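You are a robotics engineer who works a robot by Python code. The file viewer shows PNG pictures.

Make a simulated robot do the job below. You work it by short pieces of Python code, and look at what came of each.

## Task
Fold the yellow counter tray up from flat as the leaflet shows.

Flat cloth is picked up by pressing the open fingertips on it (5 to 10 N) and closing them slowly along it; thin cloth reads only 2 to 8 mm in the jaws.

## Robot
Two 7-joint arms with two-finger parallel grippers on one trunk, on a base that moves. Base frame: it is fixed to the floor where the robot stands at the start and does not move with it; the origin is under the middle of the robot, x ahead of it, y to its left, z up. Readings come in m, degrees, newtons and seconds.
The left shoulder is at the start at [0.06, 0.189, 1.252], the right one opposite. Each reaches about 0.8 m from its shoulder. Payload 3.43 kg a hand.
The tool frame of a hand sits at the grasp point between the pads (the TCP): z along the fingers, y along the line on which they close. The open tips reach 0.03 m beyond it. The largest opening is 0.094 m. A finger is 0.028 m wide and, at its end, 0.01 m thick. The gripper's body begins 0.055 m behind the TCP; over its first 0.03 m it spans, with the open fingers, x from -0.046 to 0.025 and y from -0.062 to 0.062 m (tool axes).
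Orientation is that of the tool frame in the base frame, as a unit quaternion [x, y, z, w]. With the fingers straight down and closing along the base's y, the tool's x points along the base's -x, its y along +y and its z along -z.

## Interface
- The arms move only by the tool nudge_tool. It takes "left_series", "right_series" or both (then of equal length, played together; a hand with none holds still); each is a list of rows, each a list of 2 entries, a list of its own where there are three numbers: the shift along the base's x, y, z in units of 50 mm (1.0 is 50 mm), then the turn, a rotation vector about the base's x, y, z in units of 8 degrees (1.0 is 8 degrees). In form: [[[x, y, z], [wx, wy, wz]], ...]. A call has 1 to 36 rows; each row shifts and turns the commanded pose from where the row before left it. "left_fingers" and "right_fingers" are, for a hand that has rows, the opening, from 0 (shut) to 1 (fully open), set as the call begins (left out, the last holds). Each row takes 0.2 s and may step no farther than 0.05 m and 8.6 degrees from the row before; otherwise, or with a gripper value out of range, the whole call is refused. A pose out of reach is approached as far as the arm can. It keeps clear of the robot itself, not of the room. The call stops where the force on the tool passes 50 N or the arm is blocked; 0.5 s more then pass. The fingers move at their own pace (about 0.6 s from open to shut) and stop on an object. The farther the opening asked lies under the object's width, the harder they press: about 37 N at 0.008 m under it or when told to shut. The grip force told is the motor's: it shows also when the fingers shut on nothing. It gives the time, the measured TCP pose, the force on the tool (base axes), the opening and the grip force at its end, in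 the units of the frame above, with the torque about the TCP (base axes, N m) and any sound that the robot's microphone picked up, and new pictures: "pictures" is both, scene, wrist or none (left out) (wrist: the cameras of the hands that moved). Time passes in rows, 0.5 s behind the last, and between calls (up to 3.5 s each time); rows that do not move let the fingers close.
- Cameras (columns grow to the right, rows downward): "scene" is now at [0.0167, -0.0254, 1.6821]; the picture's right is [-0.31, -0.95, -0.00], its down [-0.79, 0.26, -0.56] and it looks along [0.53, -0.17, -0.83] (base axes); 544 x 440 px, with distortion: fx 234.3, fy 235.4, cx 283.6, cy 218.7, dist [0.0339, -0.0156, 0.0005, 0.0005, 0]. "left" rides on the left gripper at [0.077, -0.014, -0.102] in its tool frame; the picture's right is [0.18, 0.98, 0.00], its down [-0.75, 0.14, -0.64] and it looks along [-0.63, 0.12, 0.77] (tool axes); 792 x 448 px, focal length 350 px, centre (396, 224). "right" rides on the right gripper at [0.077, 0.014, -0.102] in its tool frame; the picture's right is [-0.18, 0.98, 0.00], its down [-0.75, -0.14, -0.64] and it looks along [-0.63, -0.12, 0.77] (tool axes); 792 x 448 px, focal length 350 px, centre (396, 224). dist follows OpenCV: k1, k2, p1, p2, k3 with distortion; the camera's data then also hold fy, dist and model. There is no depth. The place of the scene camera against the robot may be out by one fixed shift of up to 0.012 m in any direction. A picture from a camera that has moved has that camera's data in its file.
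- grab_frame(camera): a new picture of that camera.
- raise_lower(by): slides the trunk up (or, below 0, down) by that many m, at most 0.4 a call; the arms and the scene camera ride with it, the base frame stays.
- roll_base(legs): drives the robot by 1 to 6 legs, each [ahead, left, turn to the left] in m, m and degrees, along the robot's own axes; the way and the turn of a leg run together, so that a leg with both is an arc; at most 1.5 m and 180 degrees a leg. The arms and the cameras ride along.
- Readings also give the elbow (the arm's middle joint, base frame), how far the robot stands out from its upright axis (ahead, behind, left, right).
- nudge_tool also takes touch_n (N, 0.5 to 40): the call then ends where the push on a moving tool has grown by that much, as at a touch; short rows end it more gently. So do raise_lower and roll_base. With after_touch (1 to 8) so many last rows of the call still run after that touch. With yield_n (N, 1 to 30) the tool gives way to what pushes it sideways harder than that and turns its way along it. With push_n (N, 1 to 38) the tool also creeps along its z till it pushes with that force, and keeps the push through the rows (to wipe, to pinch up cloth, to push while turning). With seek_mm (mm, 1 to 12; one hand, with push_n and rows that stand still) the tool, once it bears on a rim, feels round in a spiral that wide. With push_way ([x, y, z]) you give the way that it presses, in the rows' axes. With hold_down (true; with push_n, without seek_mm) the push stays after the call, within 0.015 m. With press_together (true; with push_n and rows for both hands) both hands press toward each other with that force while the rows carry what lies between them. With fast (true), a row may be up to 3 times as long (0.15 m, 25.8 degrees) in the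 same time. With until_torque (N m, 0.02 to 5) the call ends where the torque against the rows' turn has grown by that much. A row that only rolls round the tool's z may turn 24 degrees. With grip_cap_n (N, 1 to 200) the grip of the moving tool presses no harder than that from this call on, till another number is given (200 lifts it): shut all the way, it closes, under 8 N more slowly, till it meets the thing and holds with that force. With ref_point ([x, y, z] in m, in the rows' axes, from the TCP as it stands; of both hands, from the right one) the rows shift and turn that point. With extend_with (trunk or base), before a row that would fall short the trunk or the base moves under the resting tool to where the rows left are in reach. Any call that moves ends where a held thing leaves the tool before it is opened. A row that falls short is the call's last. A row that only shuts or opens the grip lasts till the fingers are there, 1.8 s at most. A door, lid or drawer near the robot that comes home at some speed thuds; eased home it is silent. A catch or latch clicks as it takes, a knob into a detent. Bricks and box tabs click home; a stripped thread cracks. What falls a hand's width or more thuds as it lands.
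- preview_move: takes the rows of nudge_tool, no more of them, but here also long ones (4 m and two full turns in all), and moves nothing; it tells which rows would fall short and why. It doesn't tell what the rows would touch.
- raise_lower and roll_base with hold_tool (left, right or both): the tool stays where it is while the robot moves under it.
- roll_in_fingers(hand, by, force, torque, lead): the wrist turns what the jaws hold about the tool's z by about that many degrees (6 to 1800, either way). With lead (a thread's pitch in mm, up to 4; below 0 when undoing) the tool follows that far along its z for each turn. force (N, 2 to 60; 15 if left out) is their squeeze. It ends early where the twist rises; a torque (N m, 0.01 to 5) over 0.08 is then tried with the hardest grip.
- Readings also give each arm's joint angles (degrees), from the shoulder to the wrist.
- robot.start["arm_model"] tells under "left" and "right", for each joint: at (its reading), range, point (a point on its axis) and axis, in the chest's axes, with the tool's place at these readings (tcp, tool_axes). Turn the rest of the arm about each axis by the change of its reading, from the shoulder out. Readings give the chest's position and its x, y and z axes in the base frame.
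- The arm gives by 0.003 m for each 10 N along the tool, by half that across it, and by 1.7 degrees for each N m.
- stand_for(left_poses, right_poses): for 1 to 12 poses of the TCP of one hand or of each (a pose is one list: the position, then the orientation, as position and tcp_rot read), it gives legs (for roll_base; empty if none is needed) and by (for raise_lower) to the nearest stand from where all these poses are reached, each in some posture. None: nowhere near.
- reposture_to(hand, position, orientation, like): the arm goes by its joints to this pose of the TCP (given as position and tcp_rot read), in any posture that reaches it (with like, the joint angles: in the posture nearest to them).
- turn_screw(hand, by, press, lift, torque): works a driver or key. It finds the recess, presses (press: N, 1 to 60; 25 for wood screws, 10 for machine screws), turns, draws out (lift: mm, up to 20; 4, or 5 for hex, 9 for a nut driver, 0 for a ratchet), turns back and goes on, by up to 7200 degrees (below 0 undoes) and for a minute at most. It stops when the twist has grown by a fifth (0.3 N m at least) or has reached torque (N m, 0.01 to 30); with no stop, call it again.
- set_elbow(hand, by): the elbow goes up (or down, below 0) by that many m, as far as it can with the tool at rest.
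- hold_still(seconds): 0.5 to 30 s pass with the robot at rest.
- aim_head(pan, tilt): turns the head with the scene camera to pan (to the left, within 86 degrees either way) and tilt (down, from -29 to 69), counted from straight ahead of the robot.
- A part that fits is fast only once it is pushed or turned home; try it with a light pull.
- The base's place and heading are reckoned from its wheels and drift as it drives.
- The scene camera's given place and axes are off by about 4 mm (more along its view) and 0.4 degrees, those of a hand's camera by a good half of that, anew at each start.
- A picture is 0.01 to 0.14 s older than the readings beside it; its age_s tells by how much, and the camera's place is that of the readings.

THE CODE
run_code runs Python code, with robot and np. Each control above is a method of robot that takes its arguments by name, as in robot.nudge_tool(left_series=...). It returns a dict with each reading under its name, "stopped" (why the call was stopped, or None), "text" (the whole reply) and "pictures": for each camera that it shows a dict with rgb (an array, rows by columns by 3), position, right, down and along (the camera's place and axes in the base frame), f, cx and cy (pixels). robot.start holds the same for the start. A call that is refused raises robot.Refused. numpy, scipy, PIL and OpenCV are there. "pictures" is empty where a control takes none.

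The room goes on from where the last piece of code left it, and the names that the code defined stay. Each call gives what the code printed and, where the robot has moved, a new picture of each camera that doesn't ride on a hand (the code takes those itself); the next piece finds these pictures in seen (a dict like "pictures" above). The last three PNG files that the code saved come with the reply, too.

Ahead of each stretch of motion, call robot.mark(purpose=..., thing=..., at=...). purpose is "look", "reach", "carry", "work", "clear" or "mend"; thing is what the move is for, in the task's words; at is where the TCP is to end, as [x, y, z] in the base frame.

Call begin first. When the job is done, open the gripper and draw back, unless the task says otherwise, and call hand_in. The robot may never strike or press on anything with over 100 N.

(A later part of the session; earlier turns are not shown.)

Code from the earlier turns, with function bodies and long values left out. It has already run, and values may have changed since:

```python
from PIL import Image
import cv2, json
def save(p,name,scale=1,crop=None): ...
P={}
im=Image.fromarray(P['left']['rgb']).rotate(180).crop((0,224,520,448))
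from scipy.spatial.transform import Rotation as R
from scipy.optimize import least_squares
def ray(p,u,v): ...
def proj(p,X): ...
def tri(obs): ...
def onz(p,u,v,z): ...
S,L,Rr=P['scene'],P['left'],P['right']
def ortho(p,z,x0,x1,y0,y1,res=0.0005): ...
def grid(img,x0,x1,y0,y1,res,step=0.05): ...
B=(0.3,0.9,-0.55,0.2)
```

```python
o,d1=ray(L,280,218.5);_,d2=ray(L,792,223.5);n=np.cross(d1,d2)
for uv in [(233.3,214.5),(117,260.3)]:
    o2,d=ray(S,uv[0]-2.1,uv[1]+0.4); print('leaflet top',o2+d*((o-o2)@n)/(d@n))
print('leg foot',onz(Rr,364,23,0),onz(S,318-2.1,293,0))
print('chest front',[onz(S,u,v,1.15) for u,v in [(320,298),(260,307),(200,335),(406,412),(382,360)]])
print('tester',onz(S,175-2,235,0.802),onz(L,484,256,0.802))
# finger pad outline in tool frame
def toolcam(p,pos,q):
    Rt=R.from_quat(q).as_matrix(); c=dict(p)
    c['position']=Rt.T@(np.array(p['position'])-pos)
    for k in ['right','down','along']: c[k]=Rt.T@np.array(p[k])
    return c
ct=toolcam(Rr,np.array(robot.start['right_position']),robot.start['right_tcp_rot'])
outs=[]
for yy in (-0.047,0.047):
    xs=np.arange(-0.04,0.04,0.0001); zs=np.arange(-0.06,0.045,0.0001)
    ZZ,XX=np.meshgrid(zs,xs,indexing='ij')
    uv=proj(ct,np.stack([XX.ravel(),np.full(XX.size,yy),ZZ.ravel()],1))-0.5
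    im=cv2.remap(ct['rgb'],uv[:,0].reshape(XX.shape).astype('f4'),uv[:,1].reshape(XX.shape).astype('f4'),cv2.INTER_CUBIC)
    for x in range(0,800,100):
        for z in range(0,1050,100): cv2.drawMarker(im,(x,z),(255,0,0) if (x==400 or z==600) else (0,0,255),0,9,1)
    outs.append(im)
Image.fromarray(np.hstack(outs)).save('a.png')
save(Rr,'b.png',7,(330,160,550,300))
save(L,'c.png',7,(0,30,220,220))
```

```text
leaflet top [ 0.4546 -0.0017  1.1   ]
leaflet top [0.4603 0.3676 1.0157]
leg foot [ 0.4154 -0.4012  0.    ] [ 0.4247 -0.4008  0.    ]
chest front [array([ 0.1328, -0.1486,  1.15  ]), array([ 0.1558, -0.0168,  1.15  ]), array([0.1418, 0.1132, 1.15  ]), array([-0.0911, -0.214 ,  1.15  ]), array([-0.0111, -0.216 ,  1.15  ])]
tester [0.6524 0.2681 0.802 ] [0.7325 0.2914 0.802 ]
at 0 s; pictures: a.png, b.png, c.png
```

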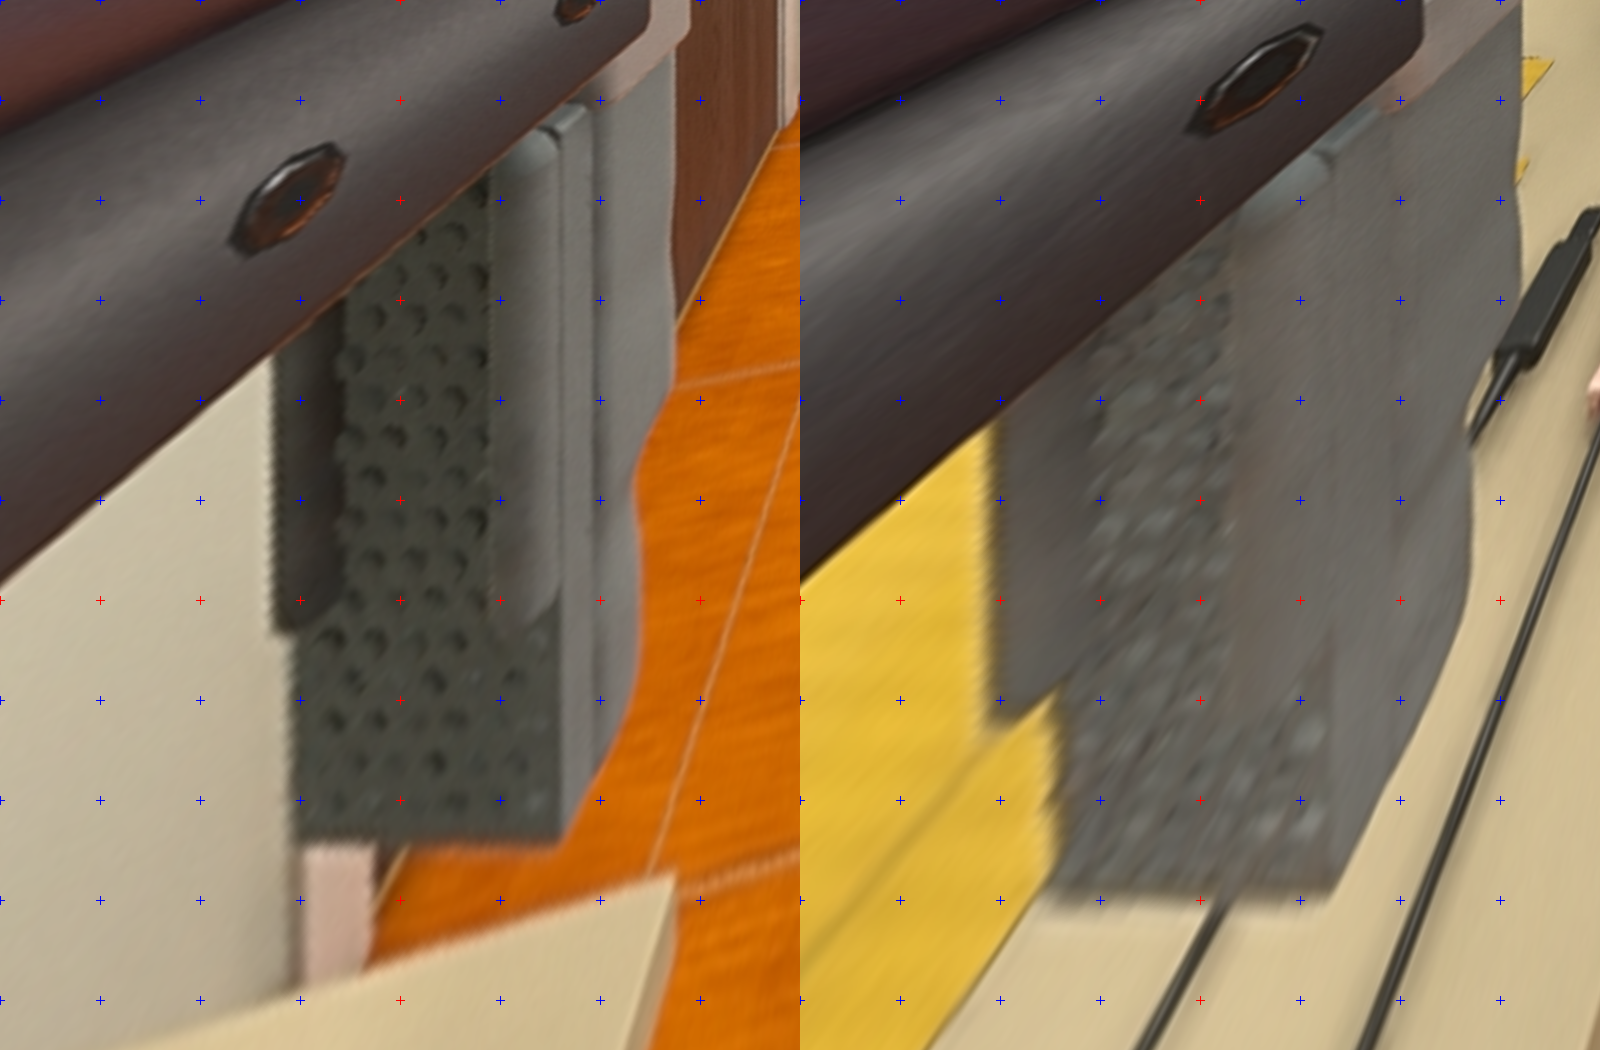

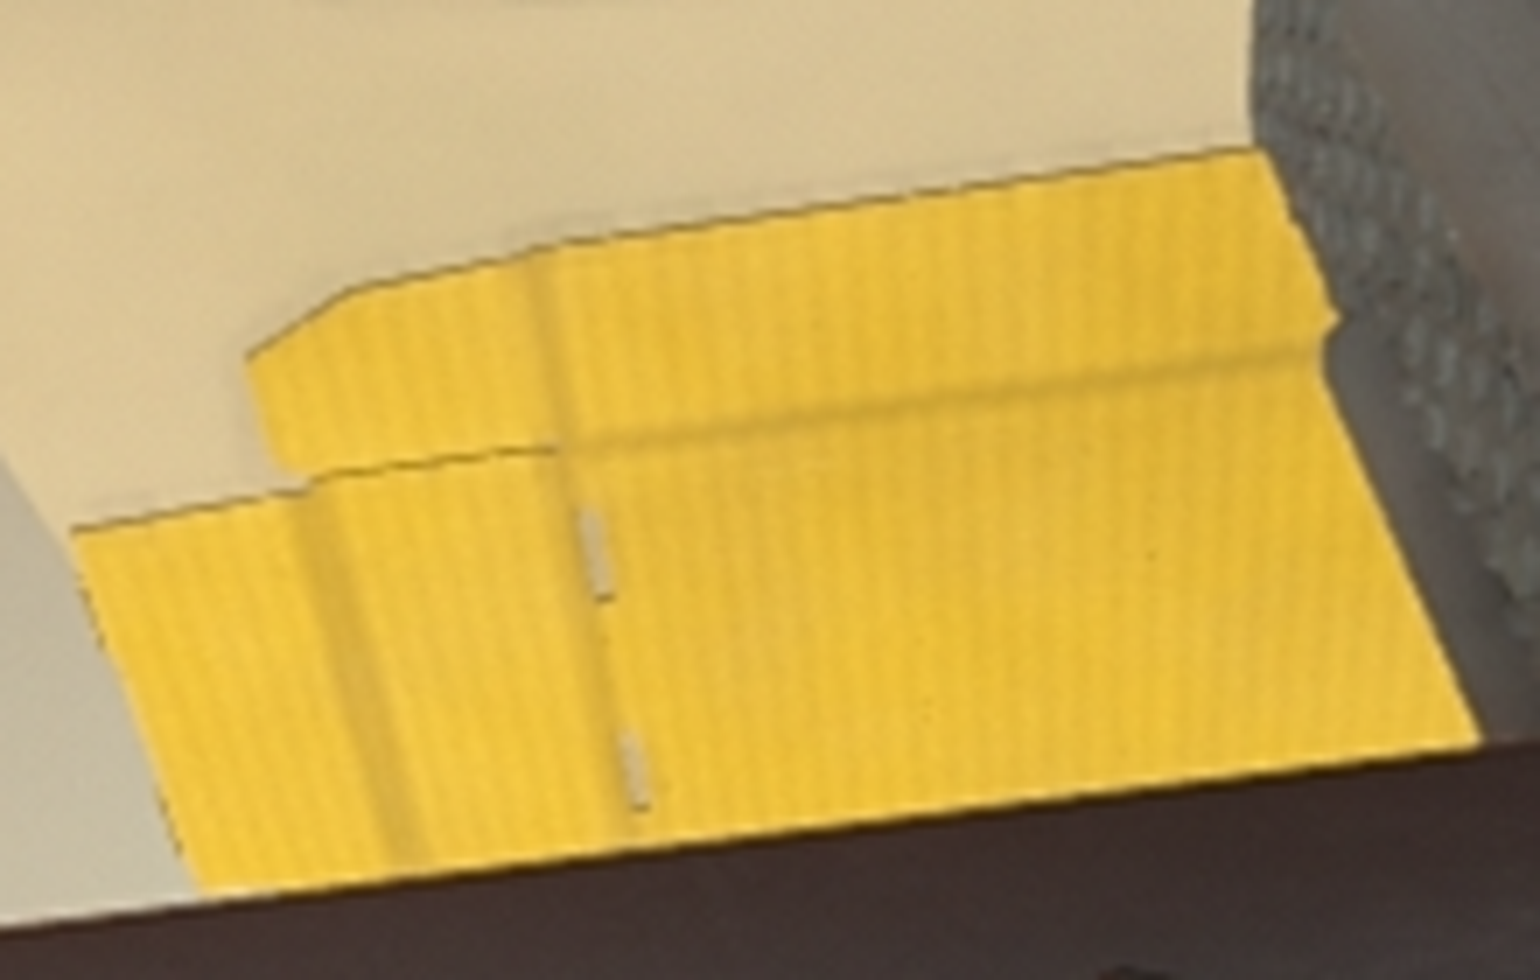

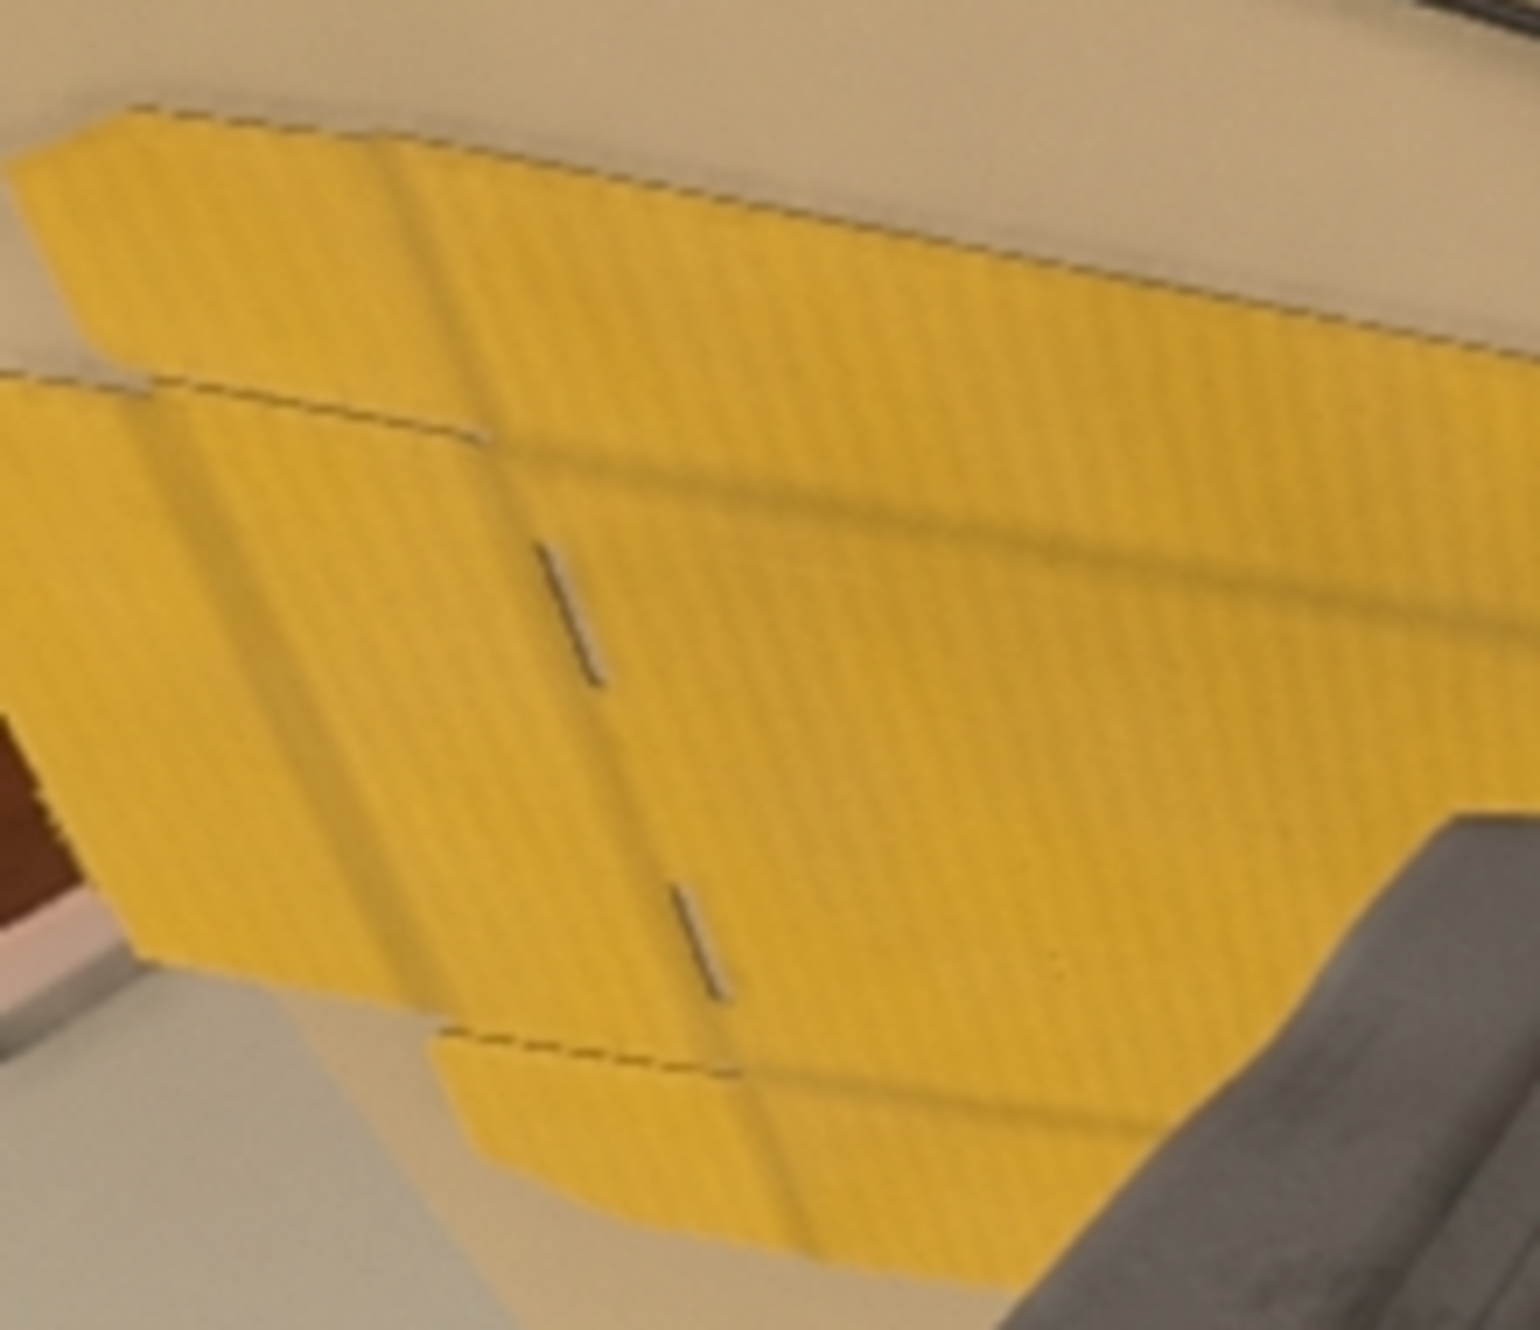

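```python
AM=robot.start['arm_model']
def fk(side,q):
    m=AM[side]; T=np.eye(4); pts=[]
    for i in range(7):
        p=np.array(m['point'][i]); a=np.array(m['axis'][i]); a=a/np.linalg.norm(a)
        pts.append(T[:3,:3]@p+T[:3,3])
        Ri=R.from_rotvec(a*np.radians(q[i]-m['at'][i])).as_matrix()
        Ti=np.eye(4);Ti[:3,:3]=Ri;Ti[:3,3]=p-Ri@p; T=T@Ti
    return T[:3,:3]@m['tcp']+T[:3,3], T[:3,:3]@np.array(m['tool_axes']).T, np.array(pts)
def ik(side,pos,Rm,chest,yaw=0,q0=None):
    m=AM[side]; rg=np.array(m['range']); q0=np.array(m['at'] if q0 is None else q0,float)
    C=R.from_euler('z',yaw,degrees=True).as_matrix(); pos=C.T@(np.array(pos)-chest); Rm=C.T@Rm
    q0=np.clip(q0,rg[:,0]+2.1,rg[:,1]-2.1)
    def f(q):
        p,Rq,_=fk(side,q)
        return np.r_[(p-pos)*1000,np.degrees(R.from_matrix(Rq@Rm.T).as_rotvec())*3,(q-q0)*0.01]
    s=least_squares(f,q0,bounds=(rg[:,0]+2,rg[:,1]-2))
    return s.x,np.linalg.norm(s.fun[:6]),fk(side,s.x)[2]@C.T+chest
D0=np.diag([-1.,1,-1])
def rot(ax,deg): return R.from_euler(ax,deg,degrees=True).as_matrix()
poses={'Rnear':('right',[0.545,-0.25,0.832],rot('y',-3)@rot('z',90)@D0),
'Rfar':('right',[0.70,-0.25,0.832],rot('y',3)@rot('z',90)@D0),
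'Rear':('right',[0.72,-0.35,0.85],rot('z',90)@D0),
'Rend':('right',[0.62,-0.38,0.83],D0),
'Rendup':('right',[0.62,-0.28,0.93],D0),
'Lhold':('left',[0.62,-0.15,0.83],rot('x',-20)@rot('z',-90)@D0),
'Lhold2':('left',[0.62,-0.13,0.83],rot('z',-90)@D0),
'Lear':('left',[0.72,-0.06,0.85],rot('z',-90)@D0),
'Lear2':('left',[0.53,-0.06,0.85],rot('z',-90)@D0),
'Lend':('left',[0.625,-0.03,0.83],rot('x',-3)@D0),
'Lendup':('left',[0.625,-0.12,0.93],D0)}
for ch in ([0.14,-0.22,1.21],[0.17,-0.24,1.25],[0.14,-0.22,1.25]):
    print(ch)
    for k,(s,p,Rm) in poses.items():
        q,e,pts=ik(s,p,Rm,np.array(ch))
        c=np.array([0.455,0,1.10]); a,b=pts[3],pts[5]; t=np.clip((c-a)@(b-a)/((b-a)@(b-a)),0,1)
        print(' ',k,q.round(0),round(e,1),'leaflet',round(np.linalg.norm(a+t*(b-a)-c),3))
f=lambda s:[list(p)+list(R.from_matrix(Rm).as_quat()) for (ss,p,Rm) in poses.values() if ss==s]
print(robot.stand_for(left_poses=f('left'),right_poses=f('right'))['text'])
```

```text
[0.14, -0.22, 1.21]
  Rnear [-25.  57.  20.  94. -11.   6. -53.] 0.0 leaflet 0.265
  Rfar [-17.  85.  -0.  50.   1.  48. -74.] 0.0 leaflet 0.319
  Rear [ -6.  79.   3.  57.   0.  42. -84.] 0.0 leaflet 0.393
  Rend [-4. 62. 17. 82.  0. 19.  4.] 0.0 leaflet 0.402
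  Rendup [-17.  49.  14.  87.   0.  29.  17.] 0.0 leaflet 0.326
  Lhold [  -7.   70.    5.   88. -125.  -24.   45.] 0.0 leaflet 0.139
  Lhold2 [-13.  61.  21.  76.  -0.  22. -77.] 0.0 leaflet 0.162
  Lear [ -3.  76.   7.  55.  -0.  42. -87.] 0.0 leaflet 0.148
  Lear2 [ -5.  45.  34.  96.  -0.   5. -84.] 0.0 leaflet 0.087
  Lend [ 2. 60. 23. 76.  8. 21. -9.] 0.0 leaflet 0.121
  Lendup [-12.  46.  20.  85.  -0.  29.  12.] 0.0 leaflet 0.193
[0.17, -0.24, 1.25]
  Rnear [-30.  57.  33.  84. -24.   4. -35.] 0.0 leaflet 0.265
  Rfar [-20.  87.   2.  52.   2.  42. -71.] 0.0 leaflet 0.329
  Rear [ -9.  79.   6.  61.   0.  34. -81.] 0.0 leaflet 0.407
  Rend [-7. 66. 20. 83.  0. 12.  7.] 0.0 leaflet 0.407
  Rendup [-21.  52.  17.  89.   0.  22.  21.] 0.0 leaflet 0.327
  Lhold [  -4.   74.    7.   90. -110.  -21.   26.] 0.0 leaflet 0.157
  Lhold2 [-11.  64.  25.  78.  -0.  14. -78.] 0.0 leaflet 0.179
  Lear [ -1.  76.  11.  60.  -0.  33. -89.] 0.0 leaflet 0.182
  Lear2 [ -2.  44.  48.  88. -53.   0. -35.] 0.0 leaflet 0.091
  Lend [  5.  62.  29.  75.  12.  15. -16.] 0.0 leaflet 0.136
  Lendup [-10.  47.  25.  88.  -0.  20.  10.] 0.0 leaflet 0.204
[0.14, -0.22, 1.25]
  Rnear [-25.  64.  20.  89. -17.   4. -48.] 0.0 leaflet 0.264
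  Rfar [-17.  95.  -3.  42.   1.  49. -74.] 0.0 leaflet 0.318
  Rear [ -6.  86.   1.  51.   0.  42. -84.] 0.0 leaflet 0.394
  Rend [-4. 70. 16. 77.  0. 17.  4.] 0.0 leaflet 0.403
  Rendup [-17.  55.  15.  84.   0.  26.  17.] 0.0 leaflet 0.327
  Lhold [  -7.   77.    4.   82. -123.  -24.   42.] 0.0 leaflet 0.142
  Lhold2 [-13.  69.  20.  71.  -0.  20. -77.] 0.0 leaflet 0.165
  Lear [ -3.  84.   5.  50.  -0.  41. -87.] 0.0 leaflet 0.15
  Lear2 [ -5.  59.  22. 100. -52.   0. -33.] 0.0 leaflet 0.091
  Lend [  2.  67.  23.  71.   9.  19. -10.] 0.0 leaflet 0.125
  Lendup [-12.  52.  21.  82.  -0.  26.  12.] 0.0 leaflet 0.197
legs: [[0.225, -0.15, 0.0]]
by: -0.1
at 0 s; pictures: scene
```

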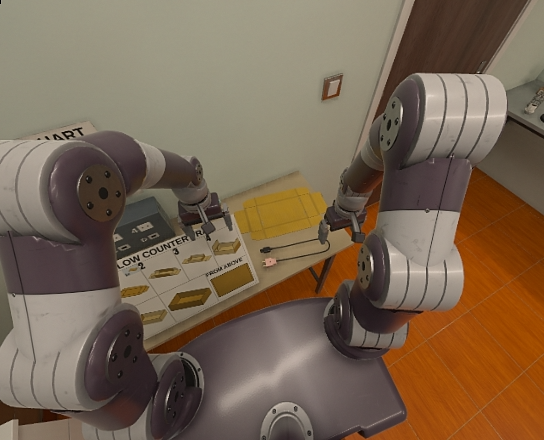

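```python
robot.mark(purpose="reach",thing="yellow counter tray",at=[0.43,-0.51,1.096])
r=robot.roll_base(legs=[[0,-0.16,0],[0.128,-0.07,0]])
print(r['text']); ST=r
def look(names=('left','right')):
    global P
    for c in names:
        P[c]=robot.grab_frame(camera=c)['pictures'][c]
        HIST.append((c,P[c]))
        if c!='scene': save(P[c],c[0]+'.png',2)
HIST=[]
look()
```

```text
time: 2.8
left_position: [0.5375, -0.1602, 1.1335]
left_tcp_rot: [0.001, 1.0, 0.002, -0.002]
left_force: [0.3, 0.5, 0.3]
left_torque: [-0.01, 0.01, -0.01]
left_gripper_width: 0.094
left_gripper_force: 0.0
left_joint angles: [-18.6, 16.0, 17.3, 104.8, 0.0, 42.0, 18.6]
left_elbow: [0.3387, -0.0917, 1.5185]
right_position: [0.4324, -0.5113, 1.0967]
right_tcp_rot: [0.0, 1.0, 0.001, -0.002]
right_force: [0.1, -0.1, 0.3]
right_torque: [0.01, -0.01, 0.0]
right_gripper_width: 0.0941
right_gripper_force: 0.1
right_joint angles: [20.8, 5.8, 21.2, 129.2, 0.0, 23.9, -20.8]
right_elbow: [0.2996, -0.4611, 1.5357]
trunk travel left (down, up): [-0.824, 0.166]
robot x, y, heading: [0.1275, -0.2284, -0.1]
stands out: [0.461, 0.252, 0.271, 0.345]
chest position: [0.1317, -0.2311, 1.2519]
chest axes: [[1.0, -0.0015, -0.0024], [0.0015, 1.0, 0.0012], [0.0024, -0.0012, 1.0]]
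head pan, tilt: [-18.2, 55.8]
at 3 s; pictures: scene, l.png, r.png
```

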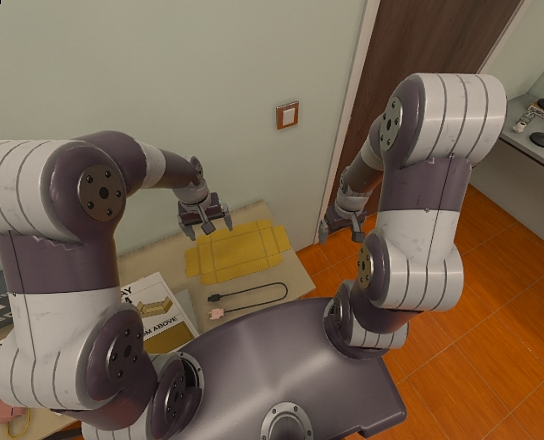

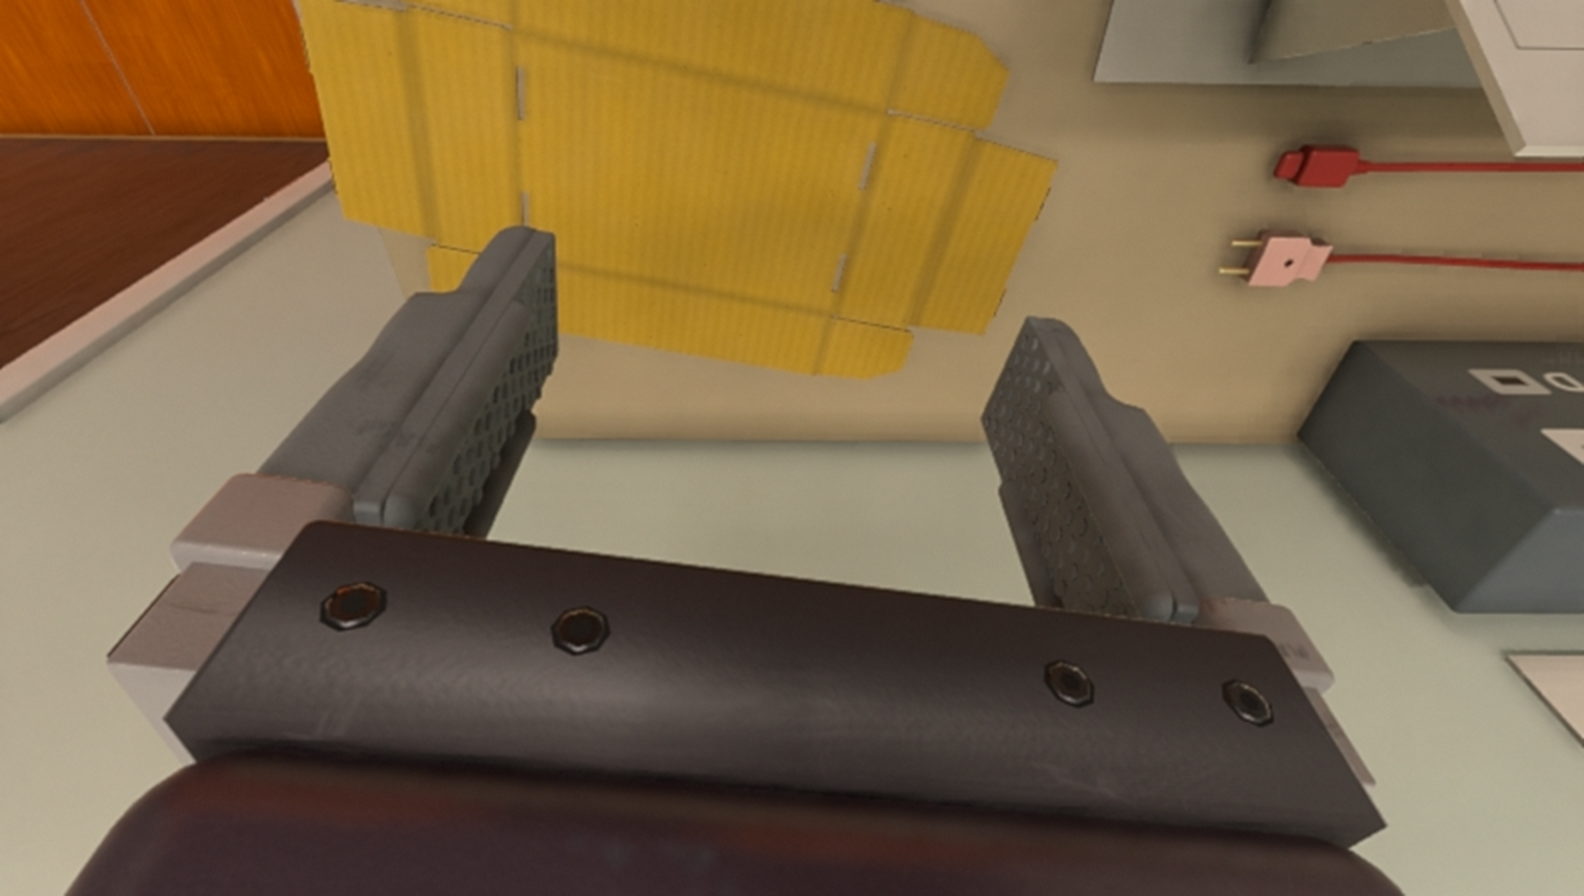

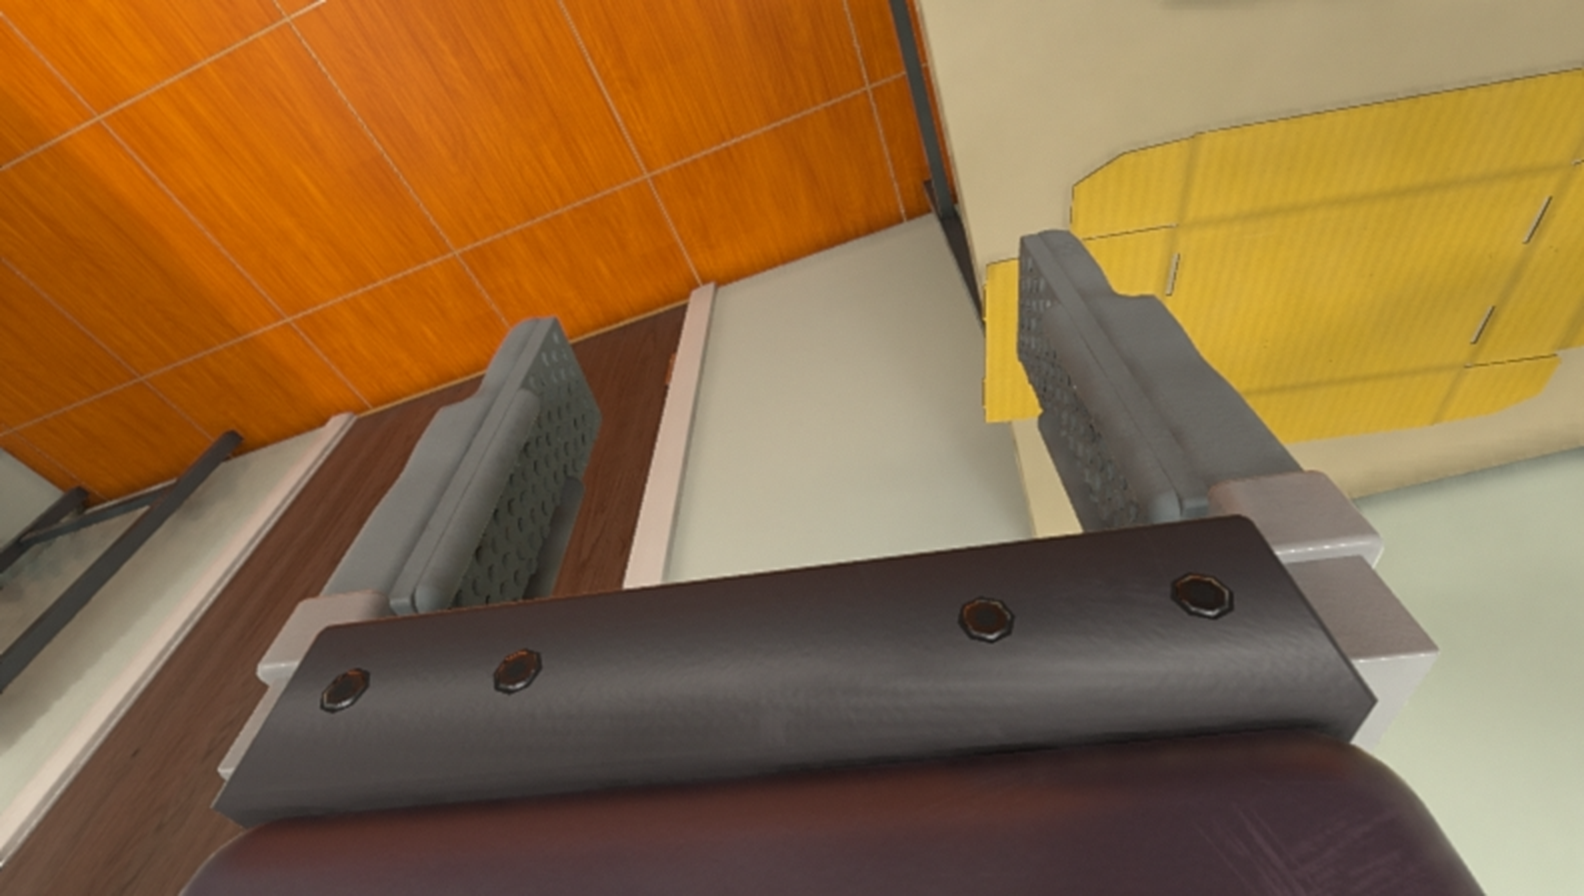

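```python
L,Rr=P['left'],P['right']
for nm,l,r_ in [('near right cut',(511,28),(1175,226)),('near left cut',(888,112),(1574,164)),('far left cut',(836,317),(1466,367)),('flap far right corner',(345,218),(986,422)),('slot',(521,93),(1174,274)),('slot',(869,166),(1538,219)),('slot',(840,273),(1484,325))]:
    print(nm,tri([(L,l[0]/2,l[1]/2),(Rr,r_[0]/2,r_[1]/2)]))
B=(0.48,0.78,-0.45,0.03)
for n,p in [('b',L),('c',Rr)]:
    Image.fromarray(grid(ortho(p,0.803,*B,res=0.0003),*B,0.0003,0.02)).save(n+'.png')
```

```text
near right cut (array([ 0.5542, -0.3083,  0.8029]), array([-0.623 ,  1.0718,  0.2065, -1.2836]))
near left cut (array([ 0.5584, -0.0976,  0.8023]), array([-0.945 ,  1.4998,  0.2544, -1.5933]))
far left cut (array([ 0.6958, -0.0967,  0.7987]), array([-0.6484,  1.1891,  0.2039, -1.2606]))
flap far right corner (array([ 0.6801, -0.4179,  0.8033]), array([-0.2164,  0.4375,  0.0881, -0.5405]))
slot (array([ 0.5856, -0.3044,  0.8037]), array([-0.4216,  0.7496,  0.1437, -0.8904]))
slot (array([ 0.5902, -0.1004,  0.8007]), array([-0.7751,  1.2783,  0.2179, -1.3595]))
slot (array([ 0.6606, -0.1019,  0.8019]), array([-0.4993,  0.8882,  0.1523, -0.9441]))
at 3 s; pictures: b.png, c.png
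```

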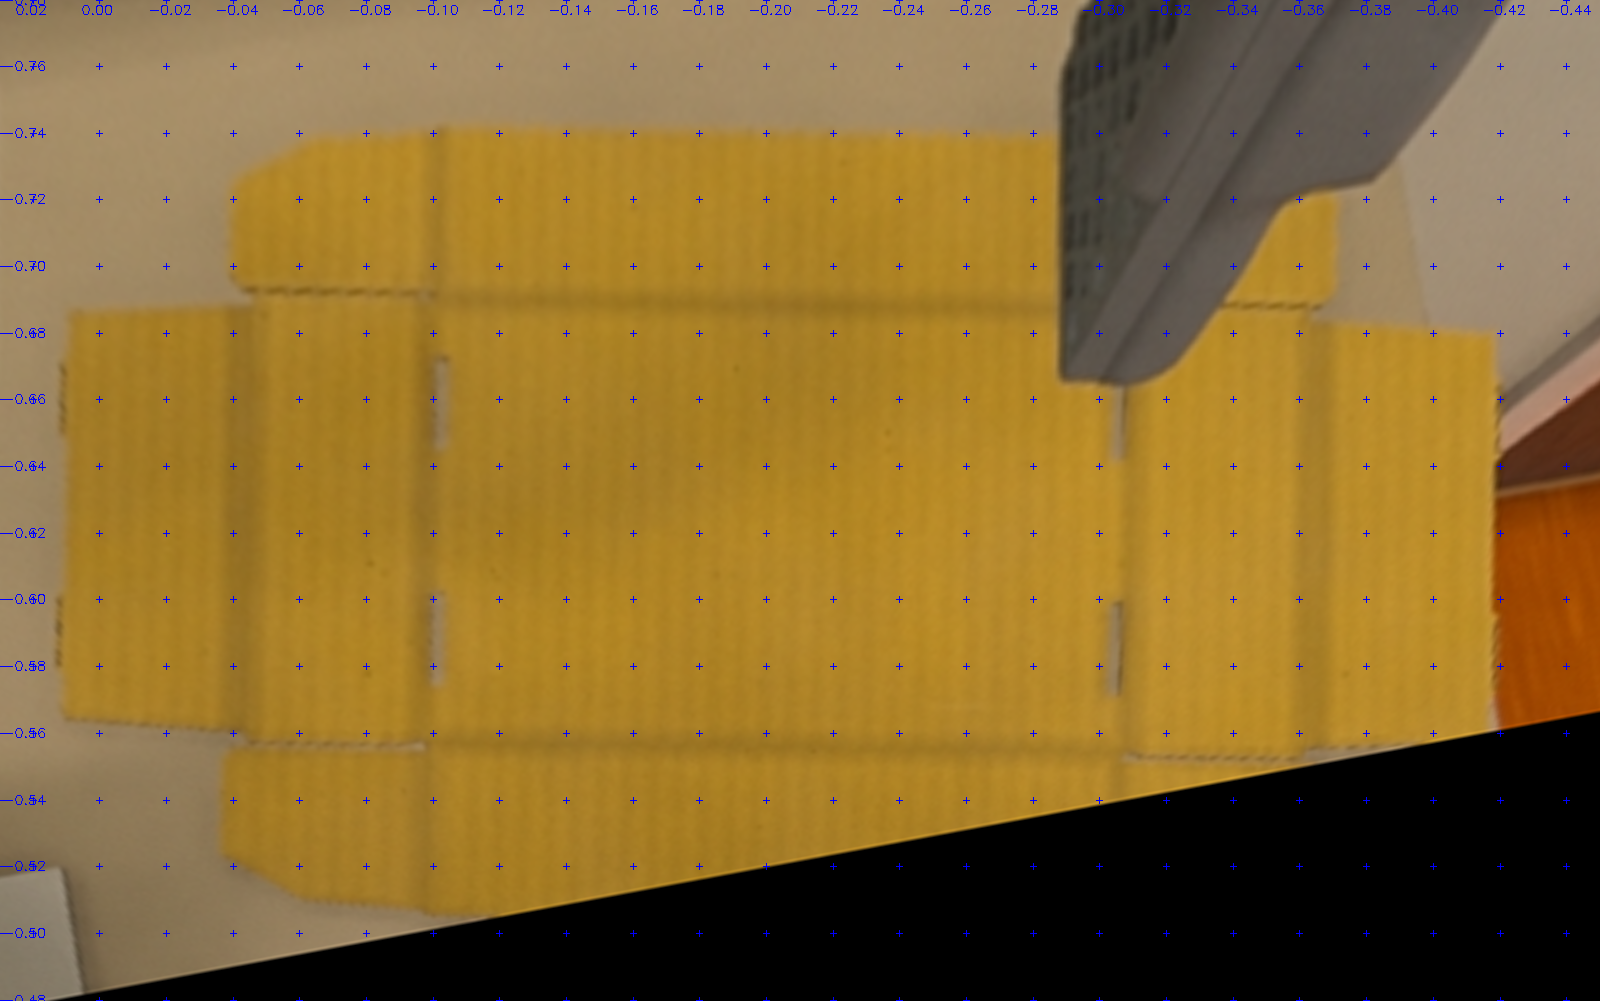

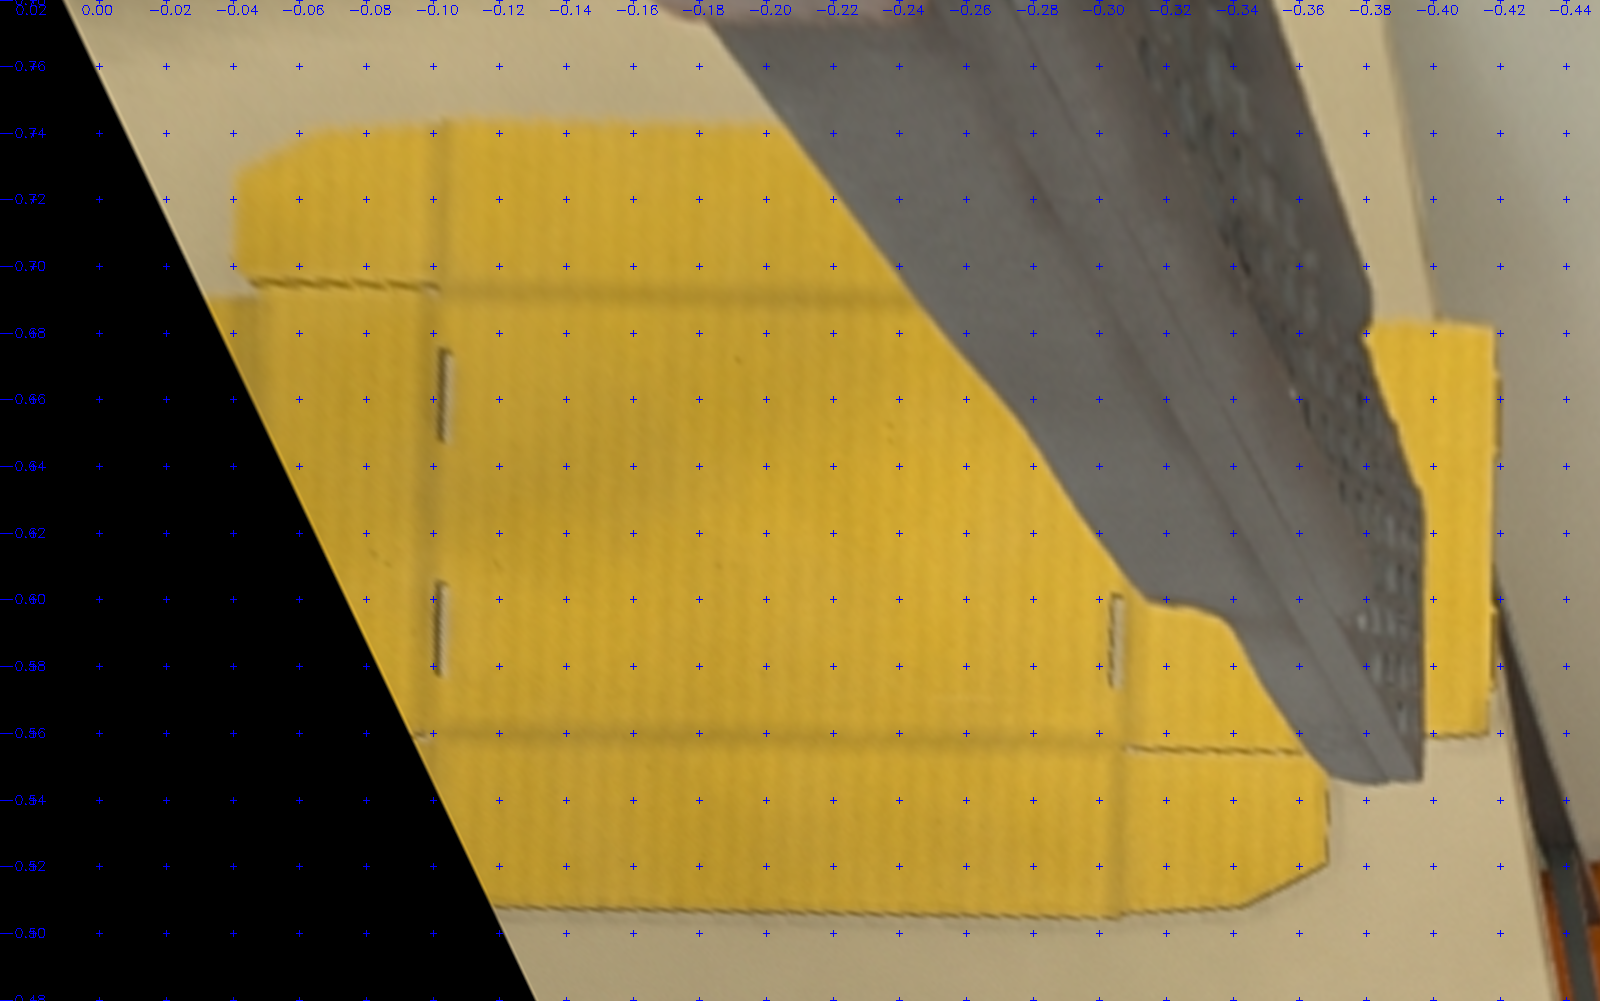

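```python
BC=np.array([0.6235,-0.2035,0.801]); BY=-0.9
def W(u,v,h): return BC+rot('z',BY)@np.array([u,v,h])
def Bx(p): return rot('z',BY).T@(np.array(p)-BC)
def ori(yaw=0,rx=0,ry=0): return rot('z',BY)@rot('x',rx)@rot('y',ry)@rot('z',yaw)@D0
def cur(s): return np.array(ST[s+'_position']),R.from_quat(ST[s+'_tcp_rot']).as_matrix()
def seg(a,b,n,ease=True):
    out=[]; w=R.from_matrix(b[1]@a[1].T).as_rotvec()
    for i in range(1,n+1):
        t=i/n
        if ease: t=0.5*t+0.5*(3*t*t-2*t**3)
        out.append((a[0]+(b[0]-a[0])*t,R.from_rotvec(w*t).as_matrix()@a[1]))
    return out
def rows(a,path):
    o=[]
    for b in path:
        o.append([((b[0]-a[0])/0.05).tolist(),(np.degrees(R.from_matrix(b[1]@a[1].T).as_rotvec())/8).tolist()]); a=b
    return o
def rep(r,full=False):
    global ST
    ST=r
    known=('time','left_','right_','trunk','robot x','stands','chest','head')
    print('t',r['time'],'stopped:',r['stopped'],[l for l in r['text'].split('\n') if not l.startswith(known)])
    for s in ('left','right'):
        p,Rm=cur(s); Rb=rot('z',BY).T@Rm
        print(' ',s[0],'box',(Bx(p)*1000).round(1),'z',Rb[:,2].round(3),'y',Rb[:,1].round(3),'F',r[s+'_force'],'T',r[s+'_torque'],'w',r[s+'_gripper_width'],r[s+'_gripper_force'],'q',np.round(r[s+'_joint angles']).astype(int))
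    if full: print(r['text'])
def mk(left=None,right=None,l0=None,r0=None):
    kw={}
    if left: kw['left_series']=rows(l0 or cur('left'),left)
    if right: kw['right_series']=rows(r0 or cur('right'),right)
    return kw
CMD={}
def go(left=None,right=None,l0=None,r0=None,**k):
    r=robot.nudge_tool(**mk(left,right,l0,r0),**k); rep(r)
    if left: CMD['left']=left[-1]
    if right: CMD['right']=right[-1]
    return r
def pv(left=None,right=None,l0=None,r0=None):
    print(robot.preview_move(**mk(left,right,l0,r0))['text'])
TIP=0.03
def at(pt,Rm,tool=(0,0,TIP)): return (W(*pt)-Rm@np.array(tool),Rm)
Lh=ori(-90,rx=-10); Rn=ori(90,ry=-3)
lp=seg(cur('left'),at((0,0.07,0.018),Lh),16)
rp=seg(cur('right'),at((-0.124,-0.04,0.018),Rn,(0,0.04,TIP)),16)
print(Rn, Lh)
pv(lp,rp)
def leafclear(path):
    q=ST['left_joint angles']; out=[]
    for p,Rm in path:
        q,e,pts=ik('left',p,Rm,np.array(ST['chest position']),q0=q)
        edge=[np.array([0.455,0,1.10])+t*np.array([-0.18,0.98,0]) for t in np.arange(0,0.2,0.01)]+[np.array([0.455,0,1.10])+t*np.array([-0.122,-0.024,-0.297]) for t in np.arange(0,1,0.05)]
        chain=[pts[i]+(pts[i+1]-pts[i])*t for i in range(6) for t in np.arange(0,1,0.1)]+[p+Rm@np.array([0.077,-0.014,-0.102])]
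        out.append((round(float(np.min(np.linalg.norm(np.array(edge)[:,None]-np.array(chain)[None],axis=2))),3),round(float(e),1)))
    print('leaflet clearance',out)
leafclear(lp[::3])
```

```text
[[-0.0157 -0.9985  0.0523]
 [-0.9999  0.0157 -0.0008]
 [-0.     -0.0523 -0.9986]] [[ 0.0155  0.9999 -0.0027]
 [ 0.9847 -0.0157 -0.1736]
 [-0.1736 -0.     -0.9848]]
every row is in reach
leaflet clearance [(0.21, 0.0), (0.16, 0.0), (0.114, 0.0), (0.122, 0.0), (0.169, 0.0), (0.161, 0.0)]
at 3 s; pictures: scene
```

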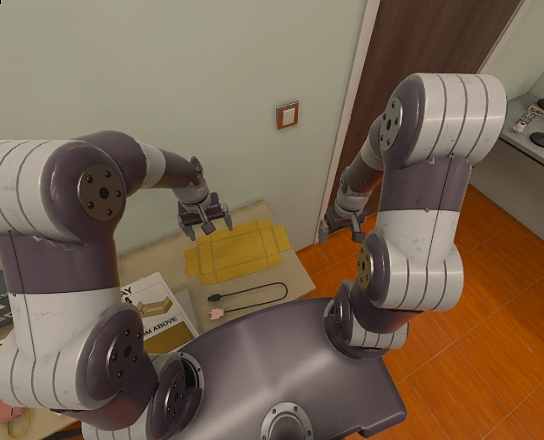

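```python
robot.mark(purpose="reach",thing="yellow counter tray (floor and near side wall)",at=rp[-1][0].tolist())
go(lp,rp,left_fingers=0.25,right_fingers=0.85)
look()
```

```text
t 7.1 stopped: None ["left joints allow a turn about the tool's z of: [70.0, -280.0]", "right joints allow a turn about the tool's z of: [230.0, -130.0]"]
  l box [-1.7 79.1 49.7] z [-0.004 -0.172 -0.985] y [ 1.     0.004 -0.005] F [0.0, 0.0, 0.7] T [-0.03, -0.02, -0.04] w 0.0233 0.0 q [  -6   61   32   64   24   25 -106]
  r box [-87.8 -40.   49.7] z [ 0.052  0.005 -0.999] y [-0.999  0.001 -0.052] F [0.7, -0.3, -0.6] T [-0.03, 0.0, -0.01] w 0.0802 0.1 q [-28  61  20  90 -10   6 -51]
at 7 s; pictures: scene, l.png, r.png
```

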